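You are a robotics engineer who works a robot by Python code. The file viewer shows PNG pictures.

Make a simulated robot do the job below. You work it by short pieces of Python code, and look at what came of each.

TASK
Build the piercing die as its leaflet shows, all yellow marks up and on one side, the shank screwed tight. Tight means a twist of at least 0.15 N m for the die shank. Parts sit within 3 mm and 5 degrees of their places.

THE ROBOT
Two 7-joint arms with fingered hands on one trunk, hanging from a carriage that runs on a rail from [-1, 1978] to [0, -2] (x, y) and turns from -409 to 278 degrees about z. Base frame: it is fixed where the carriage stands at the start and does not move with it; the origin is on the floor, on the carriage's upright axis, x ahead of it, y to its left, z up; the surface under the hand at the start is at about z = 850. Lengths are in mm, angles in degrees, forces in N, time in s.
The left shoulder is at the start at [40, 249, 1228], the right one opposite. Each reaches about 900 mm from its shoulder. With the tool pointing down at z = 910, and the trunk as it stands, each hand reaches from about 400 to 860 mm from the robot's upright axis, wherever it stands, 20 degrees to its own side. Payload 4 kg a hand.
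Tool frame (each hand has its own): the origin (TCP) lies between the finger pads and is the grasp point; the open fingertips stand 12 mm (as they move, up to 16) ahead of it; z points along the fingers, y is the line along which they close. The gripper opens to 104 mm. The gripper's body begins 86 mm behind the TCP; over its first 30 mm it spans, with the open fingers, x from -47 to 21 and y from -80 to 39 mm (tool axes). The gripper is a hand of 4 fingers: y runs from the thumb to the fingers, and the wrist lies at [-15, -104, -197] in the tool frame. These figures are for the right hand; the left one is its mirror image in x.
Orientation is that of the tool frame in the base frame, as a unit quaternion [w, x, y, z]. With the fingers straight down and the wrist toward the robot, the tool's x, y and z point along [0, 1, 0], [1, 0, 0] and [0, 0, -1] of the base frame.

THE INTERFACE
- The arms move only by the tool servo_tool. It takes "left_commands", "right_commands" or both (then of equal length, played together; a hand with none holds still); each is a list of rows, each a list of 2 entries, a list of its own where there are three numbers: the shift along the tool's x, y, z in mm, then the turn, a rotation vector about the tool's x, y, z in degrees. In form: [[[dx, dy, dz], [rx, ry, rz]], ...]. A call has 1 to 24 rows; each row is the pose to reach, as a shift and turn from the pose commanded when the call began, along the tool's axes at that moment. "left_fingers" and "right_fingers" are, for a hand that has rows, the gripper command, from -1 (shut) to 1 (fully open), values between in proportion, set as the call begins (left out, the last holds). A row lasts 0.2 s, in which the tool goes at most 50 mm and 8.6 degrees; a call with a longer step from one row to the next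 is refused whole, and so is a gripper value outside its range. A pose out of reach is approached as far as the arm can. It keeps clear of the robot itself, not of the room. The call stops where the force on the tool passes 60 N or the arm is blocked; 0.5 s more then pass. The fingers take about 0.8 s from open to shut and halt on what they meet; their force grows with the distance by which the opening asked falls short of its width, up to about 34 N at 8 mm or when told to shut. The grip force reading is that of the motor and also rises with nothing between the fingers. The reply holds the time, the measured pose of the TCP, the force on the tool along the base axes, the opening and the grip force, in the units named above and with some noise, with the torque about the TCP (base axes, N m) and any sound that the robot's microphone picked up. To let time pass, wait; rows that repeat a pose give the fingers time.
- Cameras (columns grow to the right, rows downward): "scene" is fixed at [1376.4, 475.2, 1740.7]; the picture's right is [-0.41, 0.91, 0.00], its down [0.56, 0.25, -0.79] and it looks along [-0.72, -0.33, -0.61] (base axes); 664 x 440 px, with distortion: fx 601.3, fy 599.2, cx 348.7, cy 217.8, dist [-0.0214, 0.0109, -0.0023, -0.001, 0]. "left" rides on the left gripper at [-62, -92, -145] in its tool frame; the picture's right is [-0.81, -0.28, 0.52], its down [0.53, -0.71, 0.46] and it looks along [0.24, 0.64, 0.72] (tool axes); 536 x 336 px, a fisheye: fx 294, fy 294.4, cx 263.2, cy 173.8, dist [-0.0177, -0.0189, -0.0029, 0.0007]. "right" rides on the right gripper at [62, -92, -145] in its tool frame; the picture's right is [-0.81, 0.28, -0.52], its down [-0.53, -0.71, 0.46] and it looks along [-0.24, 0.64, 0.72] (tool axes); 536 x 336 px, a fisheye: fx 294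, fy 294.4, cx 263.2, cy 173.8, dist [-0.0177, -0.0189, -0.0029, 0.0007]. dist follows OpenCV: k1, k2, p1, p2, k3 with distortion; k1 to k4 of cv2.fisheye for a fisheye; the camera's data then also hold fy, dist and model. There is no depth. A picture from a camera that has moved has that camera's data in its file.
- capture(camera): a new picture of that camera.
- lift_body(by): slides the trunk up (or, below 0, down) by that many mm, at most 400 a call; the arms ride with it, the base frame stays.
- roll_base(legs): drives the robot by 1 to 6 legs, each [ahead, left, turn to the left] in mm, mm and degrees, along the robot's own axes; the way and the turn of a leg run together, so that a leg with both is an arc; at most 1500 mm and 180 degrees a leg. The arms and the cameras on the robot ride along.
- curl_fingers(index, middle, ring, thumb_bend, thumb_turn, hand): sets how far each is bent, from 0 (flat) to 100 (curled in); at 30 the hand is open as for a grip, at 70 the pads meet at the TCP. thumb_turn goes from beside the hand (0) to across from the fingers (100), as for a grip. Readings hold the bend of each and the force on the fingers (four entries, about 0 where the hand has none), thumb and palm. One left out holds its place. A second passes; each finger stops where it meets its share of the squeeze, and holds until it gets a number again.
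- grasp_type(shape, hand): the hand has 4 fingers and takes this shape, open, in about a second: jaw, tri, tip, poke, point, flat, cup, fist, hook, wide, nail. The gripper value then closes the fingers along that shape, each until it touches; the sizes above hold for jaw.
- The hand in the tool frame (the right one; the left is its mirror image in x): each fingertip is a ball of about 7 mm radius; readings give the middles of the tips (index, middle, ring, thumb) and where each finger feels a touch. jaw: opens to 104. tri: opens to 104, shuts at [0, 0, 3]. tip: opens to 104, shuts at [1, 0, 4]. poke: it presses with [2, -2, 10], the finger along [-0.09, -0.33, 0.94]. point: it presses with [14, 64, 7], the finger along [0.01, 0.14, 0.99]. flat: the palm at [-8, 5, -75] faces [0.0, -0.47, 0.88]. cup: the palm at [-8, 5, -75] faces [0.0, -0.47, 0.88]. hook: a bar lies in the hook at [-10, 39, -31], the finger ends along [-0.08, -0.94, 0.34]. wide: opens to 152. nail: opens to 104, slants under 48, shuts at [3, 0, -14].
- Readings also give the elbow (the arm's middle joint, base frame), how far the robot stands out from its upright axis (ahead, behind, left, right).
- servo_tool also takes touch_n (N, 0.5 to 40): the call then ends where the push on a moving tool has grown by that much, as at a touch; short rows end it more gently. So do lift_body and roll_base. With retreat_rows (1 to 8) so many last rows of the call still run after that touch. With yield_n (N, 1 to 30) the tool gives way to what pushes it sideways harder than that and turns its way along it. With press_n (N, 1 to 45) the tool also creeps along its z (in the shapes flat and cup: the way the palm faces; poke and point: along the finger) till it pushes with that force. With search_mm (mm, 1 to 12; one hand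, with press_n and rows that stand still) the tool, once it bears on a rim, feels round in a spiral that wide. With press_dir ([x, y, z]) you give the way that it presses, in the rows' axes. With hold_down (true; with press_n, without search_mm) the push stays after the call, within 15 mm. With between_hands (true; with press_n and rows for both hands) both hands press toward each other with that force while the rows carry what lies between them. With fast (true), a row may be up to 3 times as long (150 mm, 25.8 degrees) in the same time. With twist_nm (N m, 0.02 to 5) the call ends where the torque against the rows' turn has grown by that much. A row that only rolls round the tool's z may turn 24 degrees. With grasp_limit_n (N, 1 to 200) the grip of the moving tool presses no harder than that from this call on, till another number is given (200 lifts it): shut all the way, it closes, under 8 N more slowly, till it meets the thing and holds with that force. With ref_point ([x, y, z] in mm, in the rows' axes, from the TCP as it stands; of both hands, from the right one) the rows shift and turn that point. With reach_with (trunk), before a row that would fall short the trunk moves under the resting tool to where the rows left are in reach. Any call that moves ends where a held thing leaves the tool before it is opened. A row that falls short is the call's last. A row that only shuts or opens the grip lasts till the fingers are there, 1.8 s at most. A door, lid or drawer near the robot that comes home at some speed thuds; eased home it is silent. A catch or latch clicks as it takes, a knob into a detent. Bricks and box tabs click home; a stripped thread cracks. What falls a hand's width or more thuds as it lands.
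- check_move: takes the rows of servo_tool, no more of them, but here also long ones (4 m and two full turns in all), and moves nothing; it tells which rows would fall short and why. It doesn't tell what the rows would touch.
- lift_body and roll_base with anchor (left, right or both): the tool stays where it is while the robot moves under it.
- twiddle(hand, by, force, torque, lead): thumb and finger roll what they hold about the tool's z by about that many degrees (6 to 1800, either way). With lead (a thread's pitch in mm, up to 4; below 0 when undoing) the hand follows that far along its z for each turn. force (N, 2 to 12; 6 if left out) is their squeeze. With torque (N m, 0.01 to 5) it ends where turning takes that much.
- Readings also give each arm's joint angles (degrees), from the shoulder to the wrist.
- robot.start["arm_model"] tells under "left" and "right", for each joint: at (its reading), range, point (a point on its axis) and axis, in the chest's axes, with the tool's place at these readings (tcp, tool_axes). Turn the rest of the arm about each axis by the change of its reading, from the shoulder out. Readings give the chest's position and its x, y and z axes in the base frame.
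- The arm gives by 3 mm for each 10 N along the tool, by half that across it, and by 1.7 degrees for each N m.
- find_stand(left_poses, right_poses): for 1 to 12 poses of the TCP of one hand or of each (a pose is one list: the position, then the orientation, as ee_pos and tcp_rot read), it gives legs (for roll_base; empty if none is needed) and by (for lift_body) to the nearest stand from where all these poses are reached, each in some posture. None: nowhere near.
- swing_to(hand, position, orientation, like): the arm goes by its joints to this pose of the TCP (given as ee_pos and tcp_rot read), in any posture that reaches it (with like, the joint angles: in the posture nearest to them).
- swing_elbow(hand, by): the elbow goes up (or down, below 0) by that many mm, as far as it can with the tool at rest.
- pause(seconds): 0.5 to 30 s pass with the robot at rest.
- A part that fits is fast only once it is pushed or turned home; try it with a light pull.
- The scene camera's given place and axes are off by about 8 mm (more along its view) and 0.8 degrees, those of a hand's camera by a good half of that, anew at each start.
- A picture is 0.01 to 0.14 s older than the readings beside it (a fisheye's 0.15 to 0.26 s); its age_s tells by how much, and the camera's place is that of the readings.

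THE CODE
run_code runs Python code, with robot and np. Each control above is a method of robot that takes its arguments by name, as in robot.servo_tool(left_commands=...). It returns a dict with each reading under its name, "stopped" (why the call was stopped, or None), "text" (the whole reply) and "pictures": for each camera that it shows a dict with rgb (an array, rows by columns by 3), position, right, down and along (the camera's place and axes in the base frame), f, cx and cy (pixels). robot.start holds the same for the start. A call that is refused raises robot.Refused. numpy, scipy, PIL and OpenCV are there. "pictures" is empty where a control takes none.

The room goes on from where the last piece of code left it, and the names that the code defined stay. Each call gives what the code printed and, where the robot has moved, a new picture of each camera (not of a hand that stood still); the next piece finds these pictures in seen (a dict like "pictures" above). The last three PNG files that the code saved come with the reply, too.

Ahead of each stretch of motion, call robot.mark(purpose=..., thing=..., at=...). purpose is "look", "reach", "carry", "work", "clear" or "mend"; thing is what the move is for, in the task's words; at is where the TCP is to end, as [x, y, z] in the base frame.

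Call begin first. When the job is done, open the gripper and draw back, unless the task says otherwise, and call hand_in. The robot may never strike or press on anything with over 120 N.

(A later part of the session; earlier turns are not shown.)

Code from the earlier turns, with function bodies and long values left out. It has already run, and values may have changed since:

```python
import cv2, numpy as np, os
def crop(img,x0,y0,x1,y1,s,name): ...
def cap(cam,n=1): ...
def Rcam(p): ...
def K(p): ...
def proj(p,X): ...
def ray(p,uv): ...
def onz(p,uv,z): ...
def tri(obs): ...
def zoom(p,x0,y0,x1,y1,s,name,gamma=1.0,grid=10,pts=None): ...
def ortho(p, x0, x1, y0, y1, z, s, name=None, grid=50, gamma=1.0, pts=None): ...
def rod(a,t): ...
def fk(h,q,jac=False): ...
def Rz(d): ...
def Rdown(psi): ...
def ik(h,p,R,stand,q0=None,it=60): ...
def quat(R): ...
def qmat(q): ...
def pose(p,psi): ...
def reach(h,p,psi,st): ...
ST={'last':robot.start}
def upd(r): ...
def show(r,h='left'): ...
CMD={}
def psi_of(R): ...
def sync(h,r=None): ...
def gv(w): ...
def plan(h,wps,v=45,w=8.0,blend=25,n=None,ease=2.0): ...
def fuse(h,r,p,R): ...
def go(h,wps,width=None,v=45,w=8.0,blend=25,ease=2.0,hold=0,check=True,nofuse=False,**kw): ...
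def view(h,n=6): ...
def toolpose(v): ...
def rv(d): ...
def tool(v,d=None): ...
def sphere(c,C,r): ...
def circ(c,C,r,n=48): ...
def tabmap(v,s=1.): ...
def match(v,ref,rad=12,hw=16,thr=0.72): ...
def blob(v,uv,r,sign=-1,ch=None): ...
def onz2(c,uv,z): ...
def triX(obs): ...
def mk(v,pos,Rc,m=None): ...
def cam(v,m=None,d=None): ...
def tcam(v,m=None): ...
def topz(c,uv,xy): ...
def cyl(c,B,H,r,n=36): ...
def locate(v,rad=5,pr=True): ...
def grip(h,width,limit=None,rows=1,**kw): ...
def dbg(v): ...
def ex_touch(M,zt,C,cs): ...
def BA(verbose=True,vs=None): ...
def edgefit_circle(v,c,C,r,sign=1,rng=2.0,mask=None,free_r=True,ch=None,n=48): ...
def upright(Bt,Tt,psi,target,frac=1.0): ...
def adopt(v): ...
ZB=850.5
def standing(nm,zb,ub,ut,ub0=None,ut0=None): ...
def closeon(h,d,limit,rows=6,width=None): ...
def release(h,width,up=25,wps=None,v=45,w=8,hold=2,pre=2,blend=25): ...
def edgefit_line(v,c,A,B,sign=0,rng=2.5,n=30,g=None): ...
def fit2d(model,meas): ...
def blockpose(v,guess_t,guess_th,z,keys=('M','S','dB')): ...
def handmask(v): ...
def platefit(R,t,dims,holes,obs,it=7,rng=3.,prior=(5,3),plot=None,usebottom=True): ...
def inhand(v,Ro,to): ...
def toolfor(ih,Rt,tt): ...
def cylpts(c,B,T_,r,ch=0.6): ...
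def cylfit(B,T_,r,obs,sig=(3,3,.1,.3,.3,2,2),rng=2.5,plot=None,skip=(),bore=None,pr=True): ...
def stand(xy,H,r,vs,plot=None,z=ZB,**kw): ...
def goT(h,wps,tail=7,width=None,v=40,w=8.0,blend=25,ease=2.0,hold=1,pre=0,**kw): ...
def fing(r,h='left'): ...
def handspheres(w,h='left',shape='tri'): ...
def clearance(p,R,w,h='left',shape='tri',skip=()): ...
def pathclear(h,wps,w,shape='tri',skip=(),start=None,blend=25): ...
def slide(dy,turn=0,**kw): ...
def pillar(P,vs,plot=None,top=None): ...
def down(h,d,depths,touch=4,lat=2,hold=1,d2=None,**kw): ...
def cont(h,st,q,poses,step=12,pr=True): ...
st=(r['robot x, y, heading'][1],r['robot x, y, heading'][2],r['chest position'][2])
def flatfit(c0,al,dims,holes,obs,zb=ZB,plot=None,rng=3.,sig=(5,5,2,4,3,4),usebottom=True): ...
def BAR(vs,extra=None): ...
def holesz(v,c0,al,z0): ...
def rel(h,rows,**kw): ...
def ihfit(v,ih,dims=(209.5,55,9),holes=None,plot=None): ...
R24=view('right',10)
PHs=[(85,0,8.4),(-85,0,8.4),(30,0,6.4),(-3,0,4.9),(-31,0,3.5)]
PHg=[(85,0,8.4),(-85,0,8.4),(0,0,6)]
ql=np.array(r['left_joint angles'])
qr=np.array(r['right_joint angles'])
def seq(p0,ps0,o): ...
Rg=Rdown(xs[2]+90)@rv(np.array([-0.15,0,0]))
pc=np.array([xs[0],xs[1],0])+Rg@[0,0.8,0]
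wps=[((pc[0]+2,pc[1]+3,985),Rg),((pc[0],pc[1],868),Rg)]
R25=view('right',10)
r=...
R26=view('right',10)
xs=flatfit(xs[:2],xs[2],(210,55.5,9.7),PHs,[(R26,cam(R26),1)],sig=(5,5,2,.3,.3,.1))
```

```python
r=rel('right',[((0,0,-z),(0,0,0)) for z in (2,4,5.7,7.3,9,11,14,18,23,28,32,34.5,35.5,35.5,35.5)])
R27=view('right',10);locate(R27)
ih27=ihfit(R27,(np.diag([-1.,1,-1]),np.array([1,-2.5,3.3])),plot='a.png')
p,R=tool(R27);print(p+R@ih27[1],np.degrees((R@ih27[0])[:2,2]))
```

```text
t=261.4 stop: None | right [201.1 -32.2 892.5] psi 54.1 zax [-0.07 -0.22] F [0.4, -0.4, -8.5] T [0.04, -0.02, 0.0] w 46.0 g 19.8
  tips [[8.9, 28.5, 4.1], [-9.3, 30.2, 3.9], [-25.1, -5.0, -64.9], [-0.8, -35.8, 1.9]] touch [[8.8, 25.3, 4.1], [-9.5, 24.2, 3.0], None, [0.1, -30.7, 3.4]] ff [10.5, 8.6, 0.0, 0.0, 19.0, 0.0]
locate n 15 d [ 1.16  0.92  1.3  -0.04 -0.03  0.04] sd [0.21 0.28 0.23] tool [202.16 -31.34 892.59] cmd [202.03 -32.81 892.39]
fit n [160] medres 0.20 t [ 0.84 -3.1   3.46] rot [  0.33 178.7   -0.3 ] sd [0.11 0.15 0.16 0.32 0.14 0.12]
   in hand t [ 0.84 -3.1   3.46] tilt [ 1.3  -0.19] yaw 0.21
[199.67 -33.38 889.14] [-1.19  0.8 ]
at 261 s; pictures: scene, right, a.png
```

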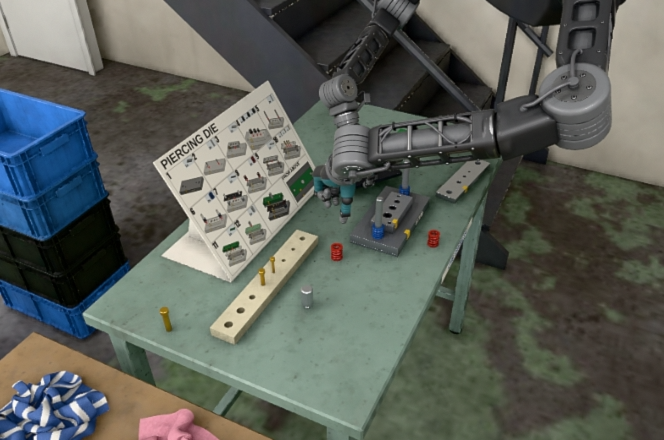

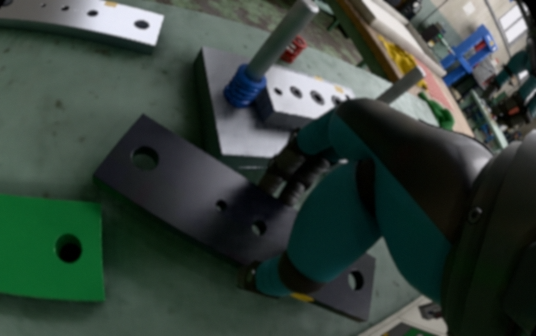

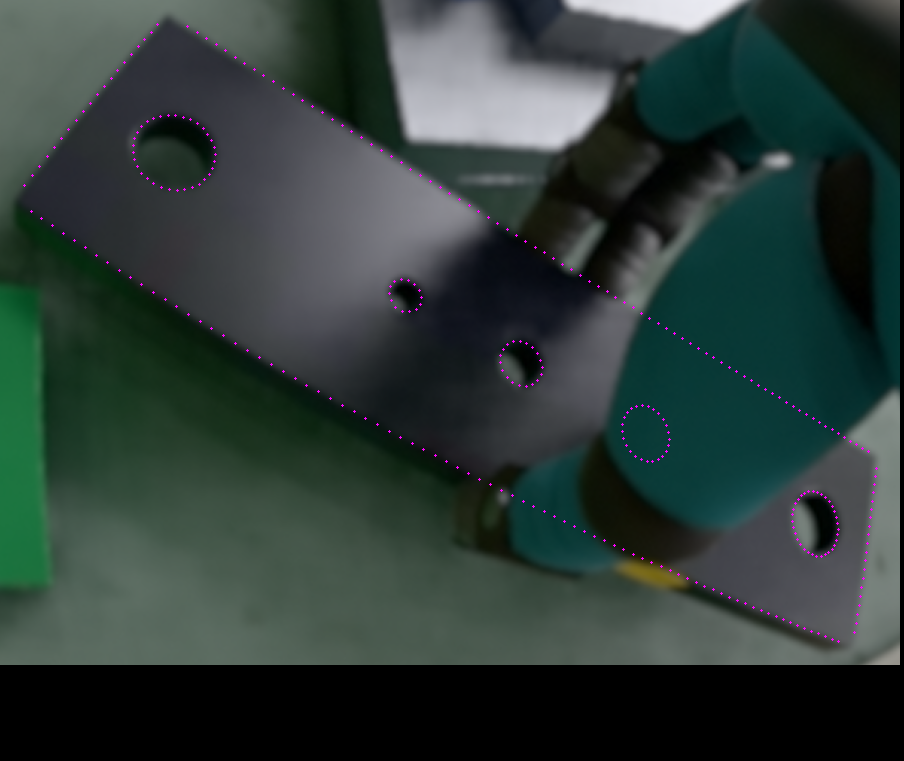

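```python
adopt(R27)
ihS=(rv(np.array([0,178.7,0.])),np.array([0.85,-3.0,3.4]))
pt,Rt=toolfor(ihS,Rz(-94.2),(45,-20,887))
wps=[((152,-29,892.5),42),(pt,Rt)]
rows,_,_=plan('right',wps,v=9.2,w=3.3,blend=40,ease=3);print(len(rows),pt)
r=go('right',wps,v=9.2,w=3.3,blend=40,ease=3,hold=0,nofuse=True);fing(r,'right')
if not r['stopped']:
    r=down('right',(0,0),[1.5,3,4.5,6,7.2,8.4,9.6,11],touch=7,lat=0,hold=1)
R28=view('right',10);locate(R28)
```

```text
23 [ 47.92 -21.14 890.38]
t=266.5 stop: None | right [ 47.5 -22.7 891.2] psi -4.0 zax [0.21 1.29] F [-0.3, -0.2, -9.0] T [0.0, -0.04, 0.01] w 45.9 g 19.7
  tips [[8.9, 28.5, 4.1], [-9.2, 29.1, 4.2], [-24.8, -4.0, -65.7], [2.2, -36.6, 3.6]] touch [[9.5, 24.3, 3.8], [-7.8, 25.5, 3.8], None, [1.8, -31.3, 2.5]] ff [10.6, 8.3, 0.0, 0.0, 18.9, 0.0]
t=268.6 stop: stopped in row 8 (right hand): the force on the tool changed by as much as was asked; the commanded pose now lies on the row's line, as far along as the tool got | right [ 47.1 -22.4 884.2] psi -3.8 zax [0.13 1.54] F [0.0, -0.2, -6.7] T [0.0, -0.01, 0.02] w 45.7 g 20.1
  tips [[8.9, 28.5, 4.1], [-8.8, 29.0, 2.6], [-24.8, -4.0, -65.7], [0.2, -36.1, 2.9]] touch [[8.8, 25.3, 4.1], [-9.2, 25.1, 3.4], None, [-0.9, -30.8, 2.9]] ff [10.1, 9.6, 0.1, 0.1, 19.7, 0.0]
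few matches 0
at 269 s; pictures: scene, right
```

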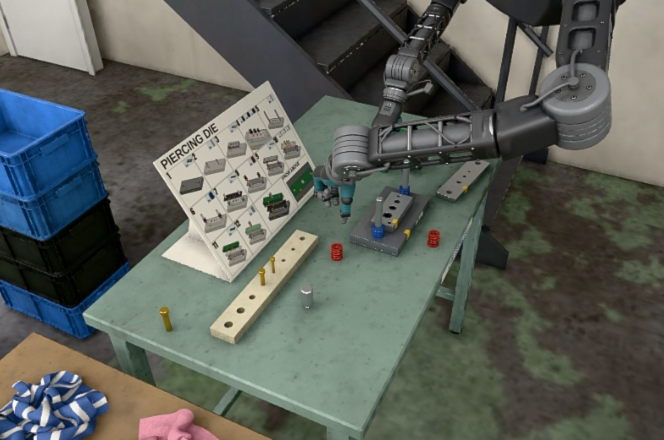

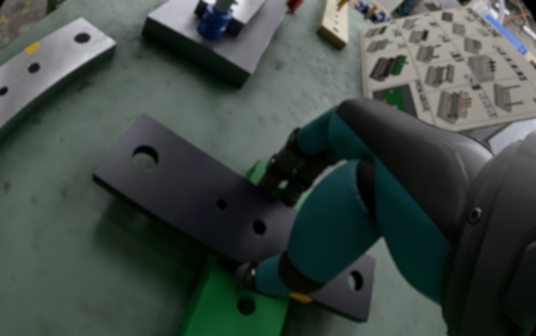

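```python
r=rel('right',[((0,0,0),(0,0,0))]*3,right_fingers=gv(70),grasp_limit_n=200)
r=upd(robot.lift_body(by=60));sync('left');sync('right');show(r,'right');print(r['chest position'])
r=upd(robot.grasp_type(shape='tip',hand='right'));fing(r,'right')
R29=view('right',10);locate(R29)
xs=flatfit((45,-20),-94.2,(210,55.5,9.7),PHs,[(R29,cam(R29),1)],zb=872.3,sig=(5,5,2,.3,.3,.3),plot='a.png')
```

```text
t=269.9 stop: None | right [ 48.1 -23.  885.5] psi -3.9 zax [0.12 1.21] F [-0.4, 0.1, -1.1] T [0.0, 0.01, -0.01] w 70.3 g 0.0
  tips [[8.5, 42.1, 3.6], [-8.6, 41.8, 4.3], [-25.6, -6.7, -56.2], [0.0, -43.5, 2.9]] touch None ff [0.0, 0.0, 0.0, 0.0, 0.0, 0.0]
t=271.2 stop: None | right [ 46.6 -23.9 944.6] psi -3.9 zax [0.12 1.21] F [0.2, -0.9, -0.4] T [0.01, -0.02, 0.02] w 70.3 g 0.1
[0.0, 262.9, 1534.8]
  tips [[1.8, 57.9, 2.8], [-10.6, -3.1, -42.7], [-25.6, -6.7, -56.2], [-0.1, -60.3, 1.0]] touch None ff [0.1, 0.1, 0.0, 0.1, 0.0, 0.0]
few matches 3
flat n [199] c [ 44.8 -21.5] al -94.32 dims [210.24  52.53   8.26] sd [0.12 0.09 0.07 0.28 0.2  0.27]
at 273 s; pictures: scene, right, left, a.png
```

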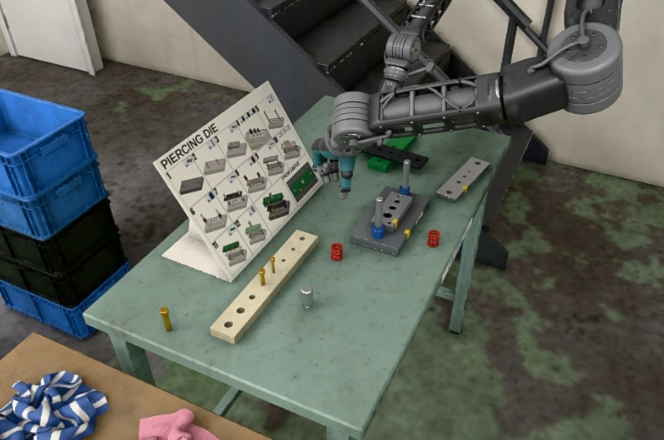

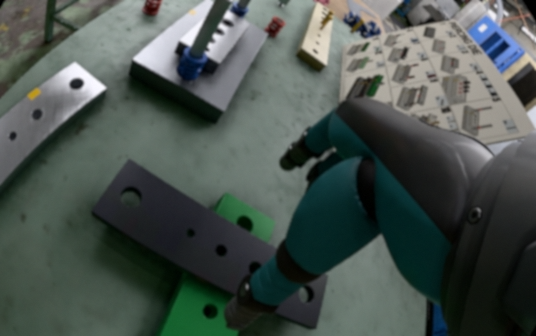

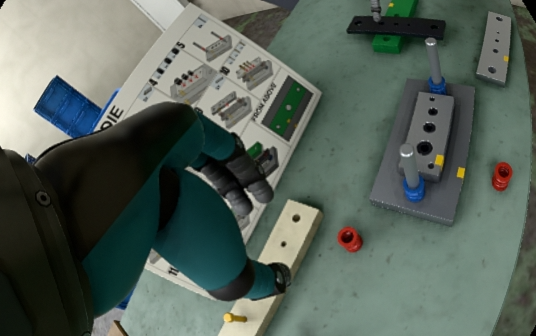

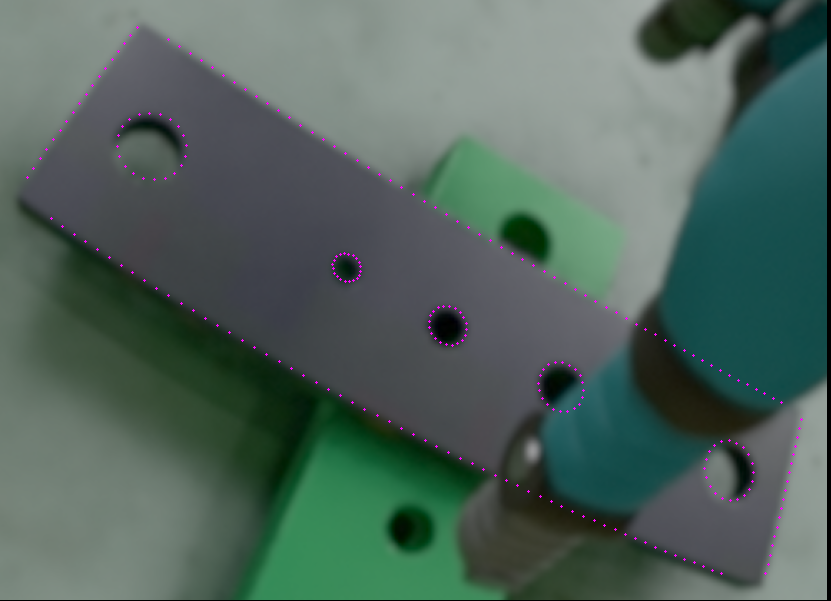

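```python
L75=view('left',10);locate(L75)
xs=flatfit((45,-21),-94.3,(210,55.8,9.7),PHs,[(L75,cam(L75),1),(R29,cam(R29),1)],zb=872.3,sig=(5,5,2,.3,.3,.3))
def go2(wl,wr,wid_l=None,wid_r=None,v=45,w=8,blend=25,hold=2,**kw):
    a,pl,Rl=plan('left',wl,v,w,blend);b,pr_,Rr=plan('right',wr,v,w,blend);n=max(len(a),len(b))
    a,pl,Rl=plan('left',wl,v,w,blend,n=n);b,pr_,Rr=plan('right',wr,v,w,blend,n=n)
    a+=[a[-1]]*hold;b+=[b[-1]]*hold;assert len(a)<=24,len(a)
    A=dict(left_commands=a,right_commands=b);t=robot.check_move(**A)['text']
    if 'short' in t: print('CHECK',t);return None
    if wid_l is not None: A['left_fingers']=gv(wid_l)
    if wid_r is not None: A['right_fingers']=gv(wid_r)
    r=upd(robot.servo_tool(**A,**kw))
    if r['stopped']: sync('left',r);sync('right',r)
    else: CMD['left'].update(p=pl,R=Rl);CMD['right'].update(p=pr_,R=Rr)
    show(r,'left');show(r,'right');return r
u=Rz(xs[2])[:,0];pp=np.r_[xs[:2],0]+82*u;print(pp)
psi=xs[2]+90
wr=[((pp[0]+.5,pp[1],905),psi),((pp[0]+.5,pp[1],883),psi)];wl=[((345,60,1100),-140)]
print(pathclear('left',wl,44))
r=go2(wl,wr,wid_r=68,v=30,hold=2);fing(r,'right')
R30=view('right',10);locate(R30);L76=view('left',10);locate(L76)
```

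```text
locate n 168 d [ 0.38 -0.57  0.03  0.07 -0.06  0.03] sd [0.12 0.16 0.17] tool [ 519.33   50.2  1088.7 ] cmd [ 518.2   50.4 1088.2]
flat n [232, 165] c [ 43.84 -21.22] al -93.91 dims [209.6   55.33   8.99] sd [0.06 0.06 0.06 0.17 0.21 0.11]
[  38.24 -103.03    0.  ]
{}
t=279.2 stop: None | left [ 345.9   60.9 1098.5] psi -140.2 zax [0.15 0.06] F [0.3, -0.2, 0.2] T [0.0, -0.01, 0.0] w 43.4 g 0.1
t=279.2 stop: None | right [  39.  -102.6  882.6] psi -4.4 zax [0.1 0.4] F [-0.7, 0.1, 1.9] T [0.03, 0.03, 0.0] w 70.5 g 0.1
  tips [[-1.0, 40.8, 4.0], [-9.4, -4.7, -46.8], [-25.6, -6.7, -56.2], [0.2, -42.4, 2.9]] touch None ff [0.0, 0.0, 0.0, 0.0, 0.1, 0.0]
locate n 15 d [ 0.82  0.92  0.34 -0.01  0.   -0.01] sd [0.66 0.28 0.5 ] tool [  39.83 -100.97  883.34] cmd [  38.74 -103.03  883.  ]
locate n 74 d [ 0.93 -0.75 -0.38  0.1   0.04  0.38] sd [0.28 0.29 0.28] tool [ 347.16   59.48 1098.7 ] cmd [ 345.   60. 1100.]
at 279 s; pictures: scene, right, left
```

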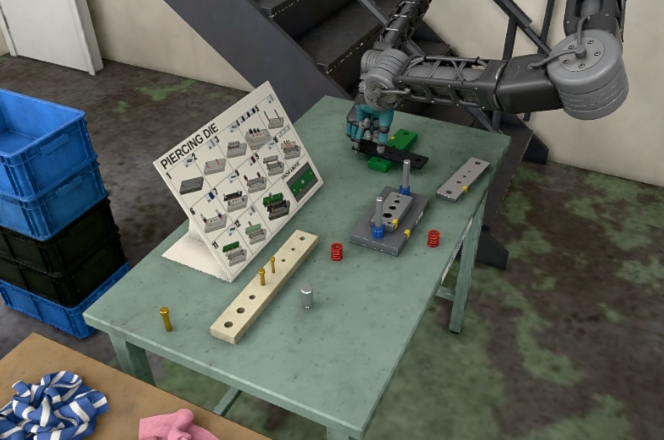

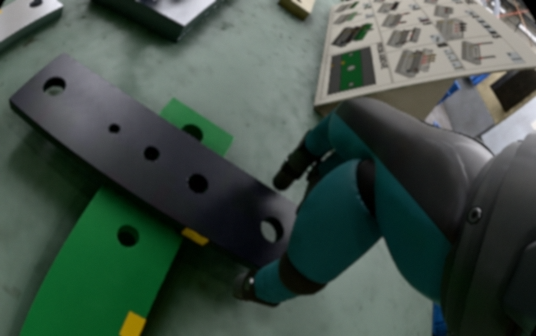

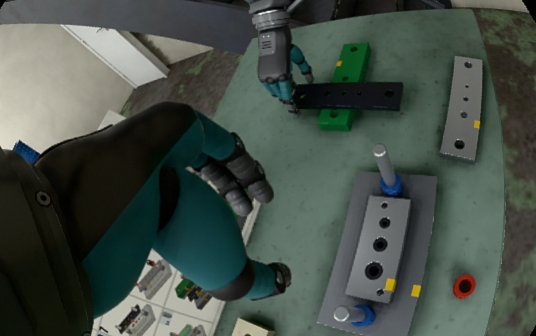

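```python
ih30=ihfit(R30,inhand(R30,Rz(xs[2]),np.r_[xs[:2],882]),plot='a.png')
Ri,ti=ih30;print('pinch place in plate frame',Ri.T@(np.array([-0.4,0,3.5])-ti))
x30=flatfit(xs[:2],xs[2],(210,55.8,9.7),PHs,[(L76,cam(L76),1),(R30,cam(R30),1)],zb=872.3,sig=(5,5,2,.3,.3,.5),plot='b.png')
print(inhand(R30,Rz(x30[2]),np.r_[x30[:2],872.3+x30[5]])[1])
xp=flatfit((48.9,194.9),-9.9,(210,56,14),PHs,[(L76,cam(L76),1),(L75,cam(L75),1)],sig=(5,5,2,.5,.5,1))
xg=flatfit((-2.7,-26.9),175.8,(210,56,21.6),PHg,[(L76,cam(L76),1),(R30,cam(R30),1)],sig=(5,5,2,.5,.5,1))
```

```text
fit n [227] medres 0.20 t [80.87 -1.13  1.17] rot [  0.12 179.43  -0.08] sd [0.09 0.15 0.2  0.21 0.14 0.12]
   in hand t [80.87 -1.13  1.17] tilt [ 0.57 -0.05] yaw 0.07
pinch place in plate frame [81.24  1.02 -3.14]
flat n [204, 244] c [ 44.83 -20.29] al -94.17 dims [208.7   54.92  10.54] sd [0.05 0.06 0.04 0.24 0.09 0.08]
[80.83 -1.23  0.99]
flat n [254, 254] c [ 49.12 195.26] al -9.98 dims [210.57  55.66  13.9 ] sd [0.22 0.05 0.04 0.28 0.11 0.23]
flat n [245, 114] c [ -2.39 -27.06] al 175.82 dims [210.23  55.66  21.8 ] sd [0.09 0.04 0.05 0.26 0.09 0.09]
at 279 s; pictures: a.png, b.png
```

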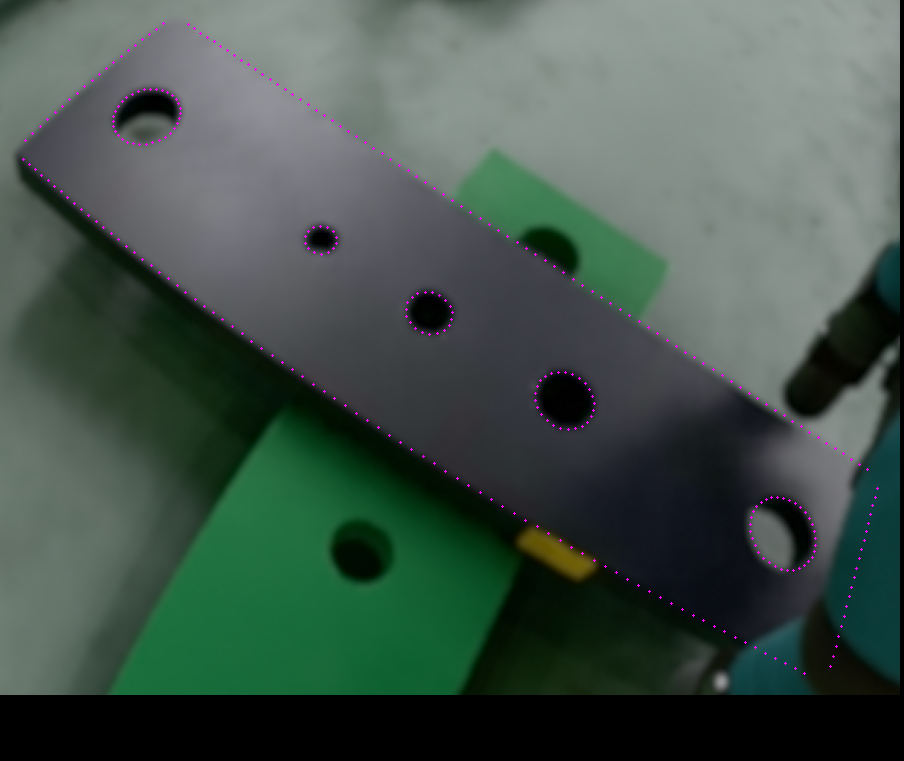

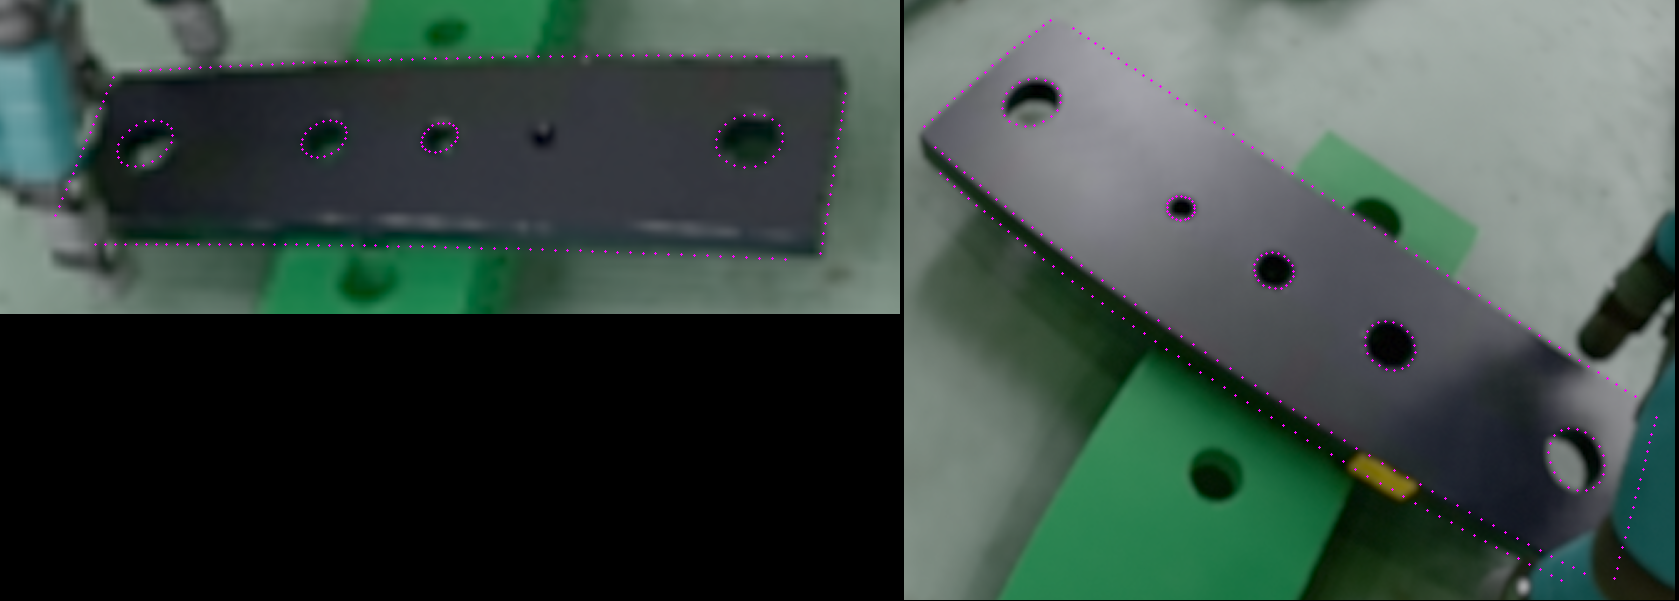

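```python
adopt(R30)
r=rel('right',[((0,-0.3,1.5),(0,0,0)),((0,-0.3,2.4),(0,0,0))])
r=rel('right',[((0,0,0),(0,0,0))]*5,right_fingers=-1.,grasp_limit_n=15)
R31=view('right',10);locate(R31)
ih31=ihfit(R31,(ih30[0],ih30[1]-[0,0,2.4]),plot='a.png')
def pinchloc(r,ih):
    for i in (0,3):
        t=r['right_touch'][i]
        print('  contact in plate',ih[0].T@(np.array(t)-ih[1]))
pinchloc(r,ih31)
```

```text
t=279.7 stop: None | right [  37.7 -102.3  880.3] psi -4.4 zax [0.1 0.4] F [0.2, 0.6, 0.2] T [0.01, 0.02, -0.01] w 70.5 g 0.2
  tips [[-1.0, 40.8, 4.0], [-9.4, -4.7, -46.8], [-25.6, -6.7, -56.2], [0.2, -42.4, 2.9]] touch None ff [0.0, 0.0, 0.1, 0.0, 0.0, 0.0]
t=282.0 stop: None | right [  37.8 -102.6  880. ] psi -4.3 zax [0.01 0.32] F [0.5, 0.6, -0.4] T [0.0, 0.09, 0.03] w 49.0 g 15.5
  tips [[0.1, 32.0, 4.6], [-9.1, -3.9, -55.9], [-25.1, -6.5, -63.3], [0.3, -32.6, 2.9]] touch [[-0.3, 27.4, 4.6], None, None, [0.3, -28.0, 3.3]] ff [14.8, 0.1, 0.1, 0.0, 14.6, 0.0]
locate n 15 d [ 0.56  0.36  1.67 -0.01 -0.07  0.01] sd [0.66 0.27 0.51] tool [  38.7  -101.88  881.55] cmd [  39.54 -100.93  880.94]
fit n [231] medres 0.18 t [81.3  -0.34 -0.68] rot [ -0.1  179.6   -0.59] sd [0.09 0.1  0.14 0.19 0.12 0.09]
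   in hand t [81.3  -0.34 -0.68] tilt [ 0.4  -0.38] yaw -0.06
  contact in plate [81.53 27.79 -6.03]
  contact in plate [ 81.   -27.6   -4.36]
at 282 s; pictures: scene, right, a.png
```

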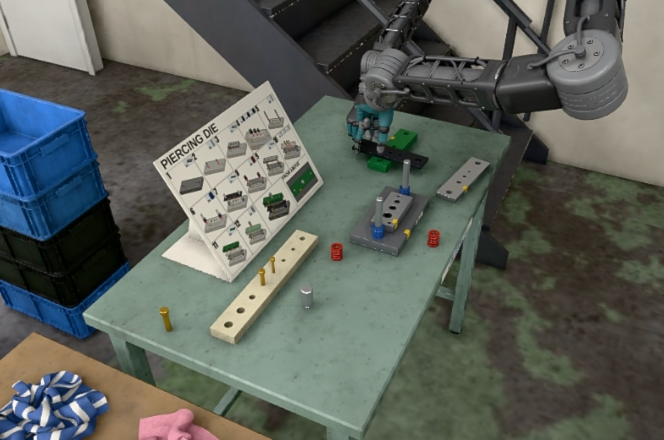

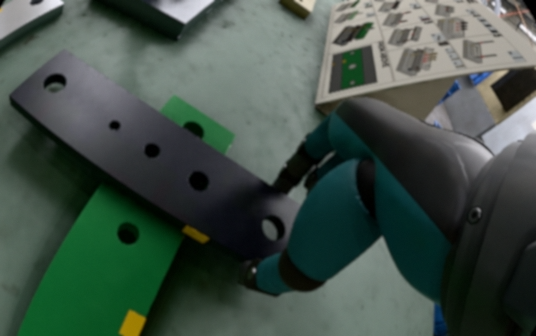

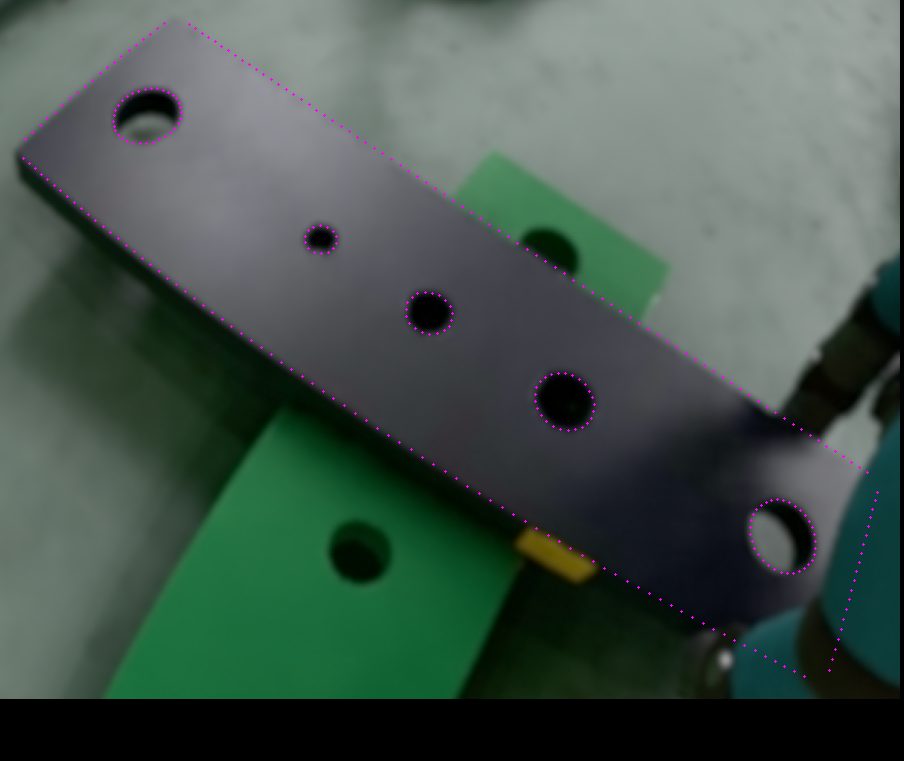

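```python
adopt(R31)
P0=CMD['right']['p'].copy();dv=-Rz(-94.2)[:,0];Lp=186.3
def sh(ph):
    c_,s_=np.cos(np.radians(ph)),np.sin(np.radians(ph))
    if ph<=14.5: return -99.5*c_+5*s_,21.8+99.5*s_+5*c_
    sf=np.interp(ph,[14.5,70],[84,25])
    return sf-Lp*c_+5*s_,Lp*s_+5*c_
def pos(ph):
    s,h=sh(ph);return P0+dv*(s+99.5)+[0,0,h-26.8]
robot.mark(purpose='mend',thing='stripper plate',at=[float(x) for x in pos(90)])
r=go('right',[(pos(a),None) for a in (7,14.5,22,30,38,45)],v=11,ease=3,hold=2,nofuse=True);fing(r,'right')
R32=view('right',10);L77=view('left',10)
def ihang(ph,up=81.3):
    R=rv(np.array([0,-ph,0.]))@np.diag([-1.,1,-1]);return R,np.array([0,-0.3,3.9])-R@[up,0,-5.2]
print(ihang(45))
ih32=ihfit(R32,ihang(45),plot='a.png');pinchloc(r,ih32)
```

```text
t=285.3 stop: None | right [ 39.9 -79.2 988.4] psi -4.5 zax [0.25 0.23] F [0.7, -0.3, -4.5] T [-0.06, 0.0, -0.02] w 48.3 g 14.9
  tips [[0.1, 32.0, 4.6], [-9.3, -2.7, -58.7], [-25.5, -3.7, -66.2], [0.3, -32.6, 2.9]] touch [[-1.0, 27.9, 4.3], None, None, [0.5, -28.2, 2.9]] ff [14.6, 0.1, 0.0, 0.0, 14.3, 0.0]
(array([[-0.71,  0.  ,  0.71],
       [ 0.  ,  1.  ,  0.  ],
       [-0.71,  0.  , -0.71]]), array([61.16, -0.3 , 57.71]))
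fit n [142] medres 0.21 t [62.53 -2.15 58.32] rot [  0.74 135.89  -0.25] sd [0.15 0.31 0.58 0.19 0.17 0.32]
   in hand t [62.53 -2.15 58.32] tilt [39.88 -0.4 ] yaw 0.46
  contact in plate [83.45 29.34 -5.64]
  contact in plate [ 82.9  -26.74  -3.2 ]
at 285 s; pictures: scene, right, a.png
```

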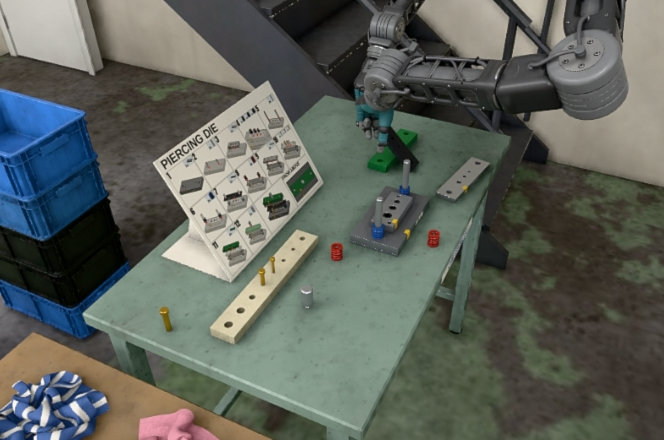

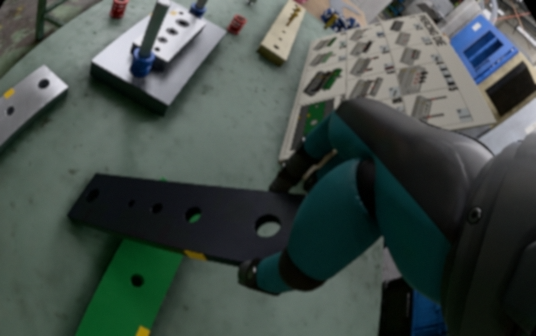

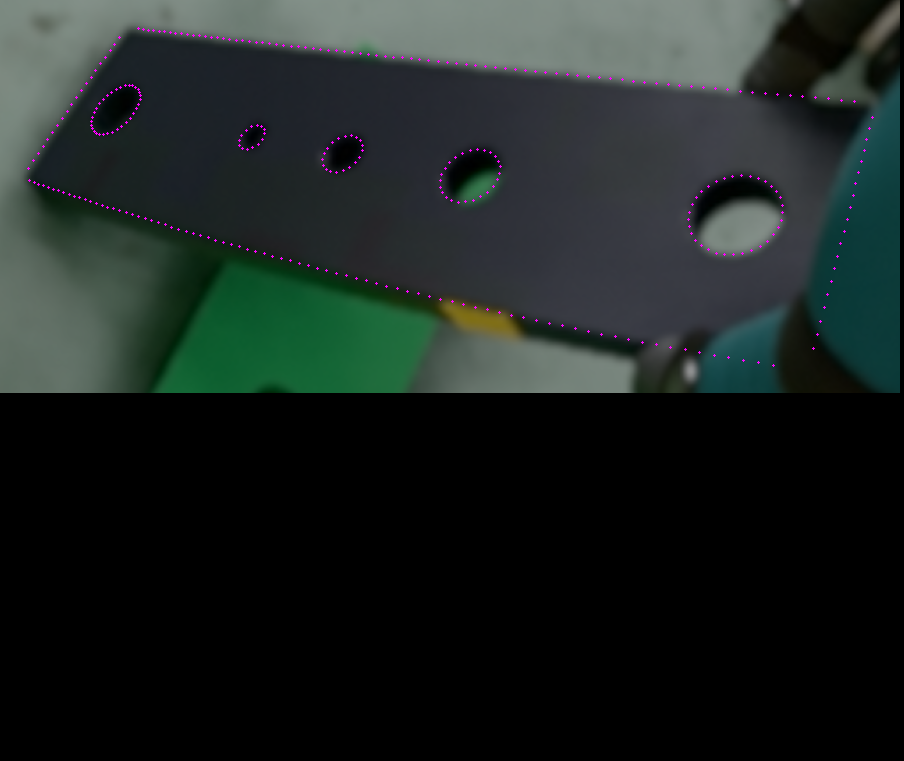

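```python
Lp=187.3
F0=P0+dv*(99.5+25)+[0,0,-26.8]   # foot, first corner (in TCP terms)
dv2=Rz(80.0)[:,0];F1=F0+dv*5+dv2*5
def pos2(ph):
    c_,s_=np.cos(np.radians(ph)),np.sin(np.radians(ph))
    return F1+dv2*(Lp*c_-5*s_)+[0,0,Lp*s_+5*c_]
wps=[(pos(a),None) for a in (52,60,70,80)]+[(pos(90)+[0,0,.3],-7)]+[(pos2(a),-10) for a in (80,70,60,52,45)]
rows,_,_=plan('right',wps,v=15,ease=3,blend=15);print(len(rows))
r=go('right',wps,v=15,ease=3,blend=15,hold=24-len(rows),nofuse=True);fing(r,'right')
R33=view('right',10);L78=view('left',10);locate(L78)
zoom(L78,300,0,536,180,5,'a.png',gamma=.6);
```

```text
22
t=290.2 stop: None | right [ 71.3 159.6 989.1] psi -10.0 zax [0.01 0.16] F [0.7, 1.1, -3.0] T [-0.07, -0.06, -0.03] w 47.9 g 14.8
  tips [[-1.1, 31.2, 3.6], [-9.3, -2.7, -58.7], [-25.5, -3.7, -66.2], [2.5, -32.9, 2.4]] touch [[-0.7, 27.2, 4.8], None, None, [0.7, -27.9, 3.5]] ff [14.4, 0.1, 0.1, 0.0, 14.9, 0.0]
locate n 77 d [ 0.04 -0.01 -0.49  0.01 -0.01  0.06] sd [0.26 0.29 0.25] tool [ 346.39   60.27 1098.65] cmd [ 345.   60. 1100.]
at 290 s; pictures: scene, right, a.png
```

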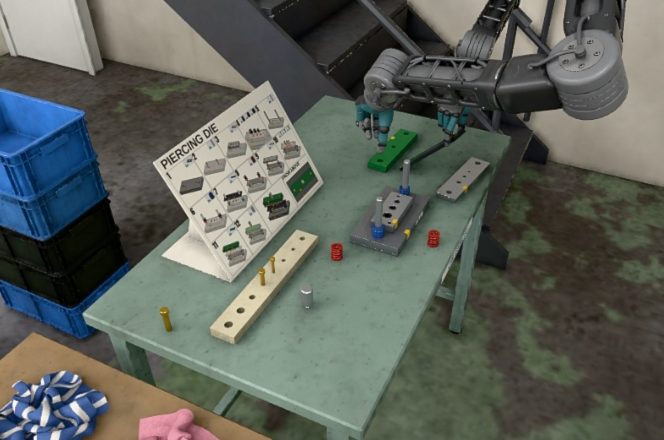

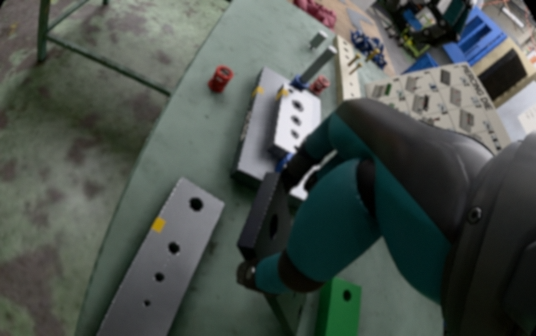

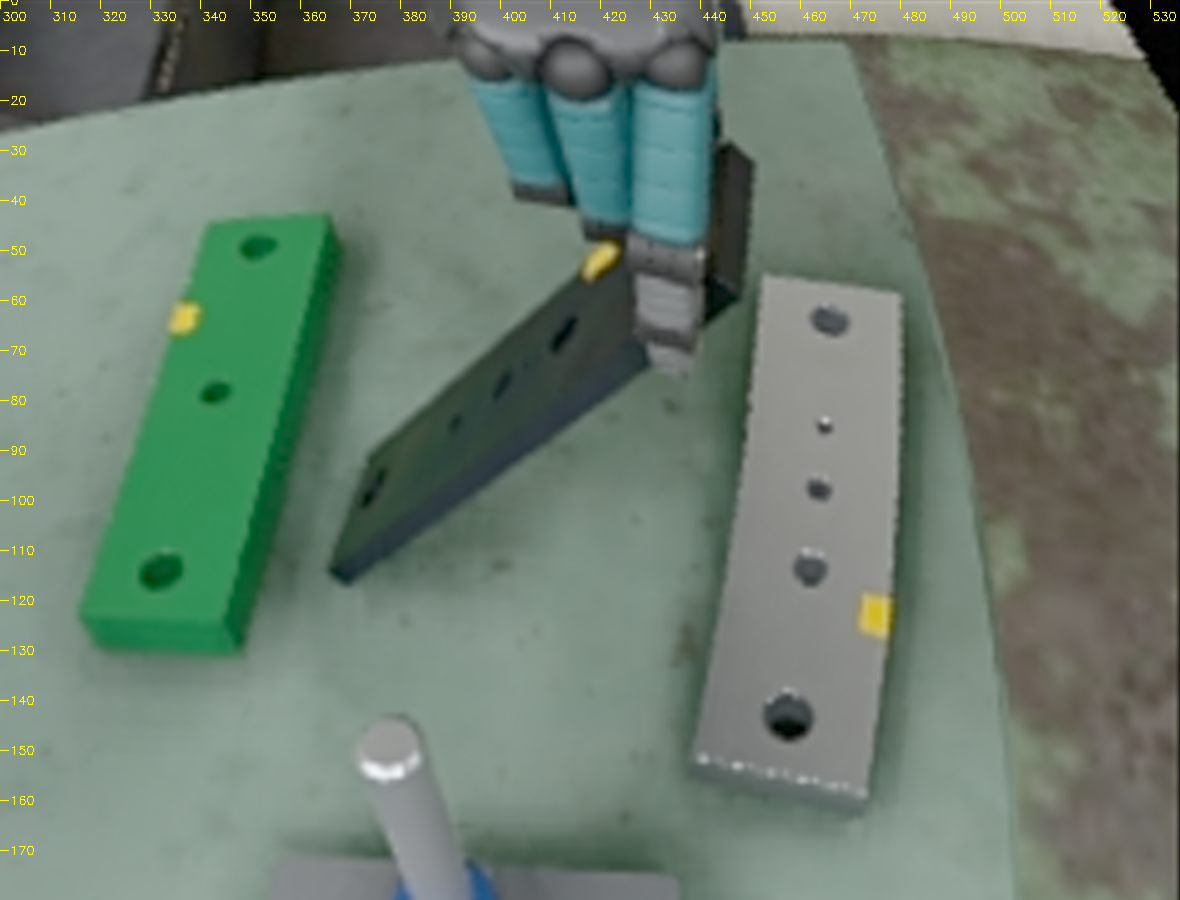

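```python
print('foot corner',onz(cam(L78),(369,117),ZB),'F1',F1)
wps=[(pos2(a),None) for a in (38,30,22,15,9.5)]
r=go('right',wps,v=14,ease=3,blend=15,hold=0,nofuse=True);fing(r,'right')
if not r['stopped']:
    r=down('right',(0,0),[3,5.5,7.5,9,10.5,12,13.5,15,16.5],touch=4,lat=0,hold=1)
R34=view('right',10);L79=view('left',10);locate(L79)
zoom(L79,330,20,536,180,5.5,'a.png',gamma=.6);
```

```text
foot corner [ 74.3   26.85 850.5 ] F1 [ 49.06  32.19 854.75]
t=292.9 stop: None | right [ 80.1 211.7 888.3] psi -10.0 zax [-0.15  0.18] F [-0.7, 0.2, -5.0] T [-0.01, 0.02, -0.06] w 48.0 g 14.6
  tips [[-0.4, 32.3, 3.8], [-9.3, -2.7, -58.7], [-25.5, -3.7, -66.2], [-0.5, -32.5, 2.7]] touch [[-0.3, 27.9, 4.3], None, None, [-0.7, -27.5, 3.2]] ff [14.0, 0.1, 0.0, 0.0, 14.6, 0.0]
t=295.0 stop: stopped in row 8 (right hand): the force on the tool changed by as much as was asked; the commanded pose now lies on the row's line, as far along as the tool got | right [ 81.8 213.2 878.2] psi -9.8 zax [-0.15  0.18] F [0.1, 0.1, -5.2] T [-0.01, -0.01, -0.02] w 48.2 g 15.1
  tips [[0.8, 32.6, 4.4], [-9.3, -2.7, -58.7], [-25.5, -3.7, -66.2], [0.4, -32.9, 3.5]] touch [[0.5, 27.9, 4.7], None, None, [-0.2, -27.6, 2.2]] ff [14.0, 0.1, 0.1, 0.0, 14.5, 0.1]
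locate n 70 d [ 0.37 -0.22 -0.81  0.06 -0.01  0.08] sd [0.27 0.3  0.25] tool [ 346.48   59.93 1098.22] cmd [ 345.   60. 1100.]
at 295 s; pictures: scene, right, a.png
```

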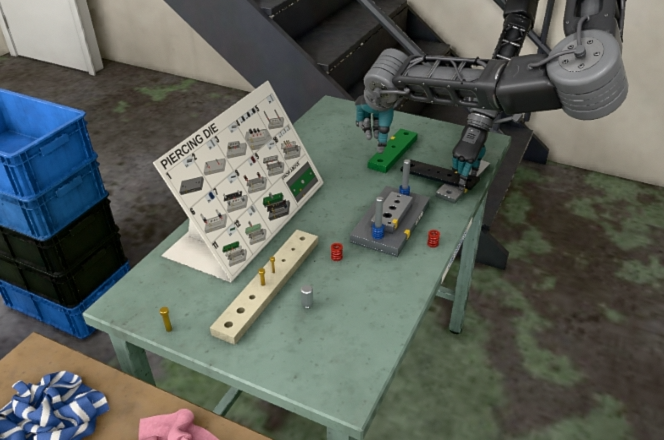

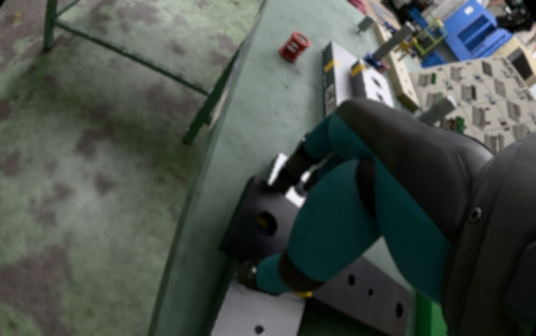

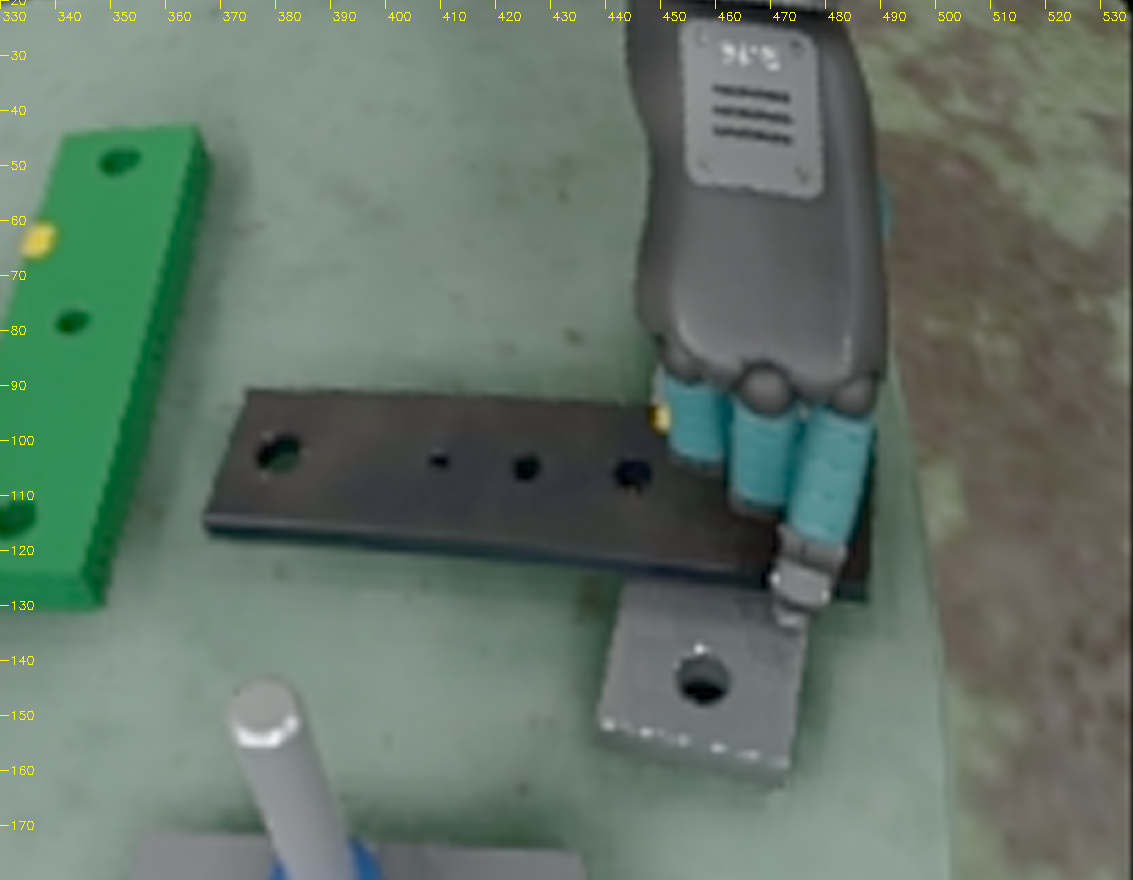

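```python
robot.mark(purpose='clear',thing='stripper plate',at=[20,-140,1060])
r=release('right',76,up=60,wps=[((20,-140,1060),20)],v=42,hold=2,pre=3,blend=40)
L80=view('left',10);locate(L80);R35=view('right',10);locate(R35);S2=cap('scene',8)
ph=5.8;Rs0=Rz(80)@rv(np.array([0,-ph,0.]));ts0=np.array([47,32,ZB])+Rs0@[105,0,10]
Rs,ts=platefit(Rs0,ts0,(210,56,10),PHs,[(L80,cam(L80),1),(S2,cam(S2),1),(R35,cam(R35),.5)],prior=(5,1),plot='a.png')
print(Rs,ts0)
```

```text
t=299.3 stop: None | right [  18.4 -141.2 1062.5] psi 19.8 zax [ 0.22 -0.29] F [1.1, 0.4, -0.9] T [-0.02, -0.03, 0.0] w 78.5 g 0.0
locate n 67 d [ 0.44 -0.16 -0.66  0.04 -0.01  0.08] sd [0.28 0.3  0.26] tool [ 346.76   59.98 1098.47] cmd [ 345.   60. 1100.]
locate n 42 d [ 1.19  1.06  0.68 -0.03 -0.04  0.  ] sd [0.27 0.26 0.34] tool [  19.27 -139.42 1063.34] cmd [  20. -140. 1060.]
fit n [184, 178, 268] medres 0.11 t [ 67.1  131.76 870.78] rot [ 4.29 -4.69 79.96] sd [0.1  0.12 0.11 0.09 0.21 0.08]
[[ 0.17 -0.98 -0.01]
 [ 0.98  0.17 -0.1 ]
 [ 0.1   0.    0.99]] [ 64.96 133.88 871.06]
at 299 s; pictures: scene, right
```

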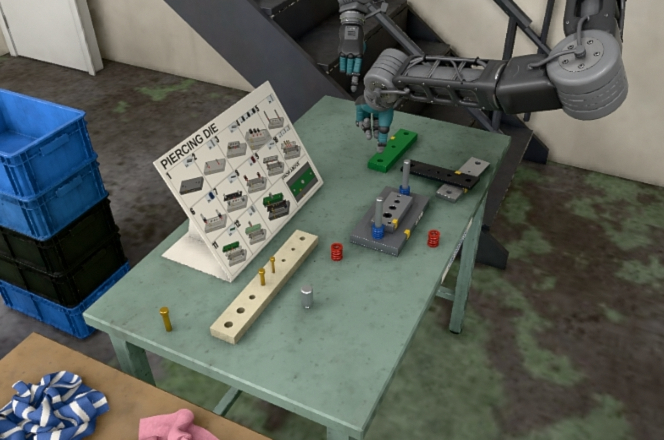

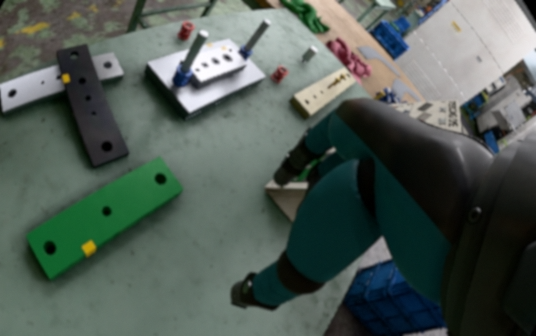

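```python
adopt(L80)
robot.mark(purpose='reach',thing='stripper plate',at=[67,132,869])
Rg=Rs@np.diag([-1.,1,-1]);pg=ts+Rs@[0,0.3,-2.0]
wps=[((110,122,1030),-184),(pg+Rs@[0,0,45],Rg),(pg+Rs@[0,0,3],Rg)]
print(pathclear('left',wps,72,blend=50))
r=goT('left',wps,width=72,v=42,blend=50,hold=2,tail=6,grasp_limit_n=200);fing(r)
L81=view('left',8);locate(L81)
def ihfit(v,ih,dims=(210,56,10),holes=None,plot=None,**kw):
    R,t=platefit(ih[0],ih[1].copy(),dims,holes or PHs,[(v,tcam(v),1)],prior=(3,1.5),plot=plot,**({'usebottom':False}|kw))
    print('   in hand t',t,'tilt',np.round(np.degrees(R[:2,2]),2),'yaw %.2f'%np.degrees(R[1,0]));return R,t
ih81=ihfit(L81,inhand(L81,Rs,ts),plot='a.png');print(inhand(L81,Rs,ts))
```

```text
{'pilB': 34}
t=302.8 stop: None | left [ 65.5 133.  871.5] psi 170.1 zax [0.9  5.69] F [0.6, -0.4, -0.3] T [-0.01, 0.02, 0.0] w 70.2 g 0.1
  tips [[-9.0, 43.2, 4.1], [9.2, 43.3, 3.8], [25.4, -7.6, -55.3], [-0.5, -43.8, 2.8]] touch None ff [0.1, 0.0, 0.0, 0.0, 0.1, 0.1]
few matches 2
fit n [141] medres 0.11 t [1.   0.96 0.72] rot [   0.21 -179.82   -1.17] sd [0.14 0.13 0.18 0.22 0.16 0.09]
   in hand t [1.   0.96 0.72] tilt [-0.18  0.74] yaw -0.14
(array([[-1., -0.,  0.],
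       [-0.,  1., -0.],
       [-0., -0., -1.]]), array([ 1.12, -1.1 ,  0.38]))
at 303 s; pictures: scene, left, a.png
```

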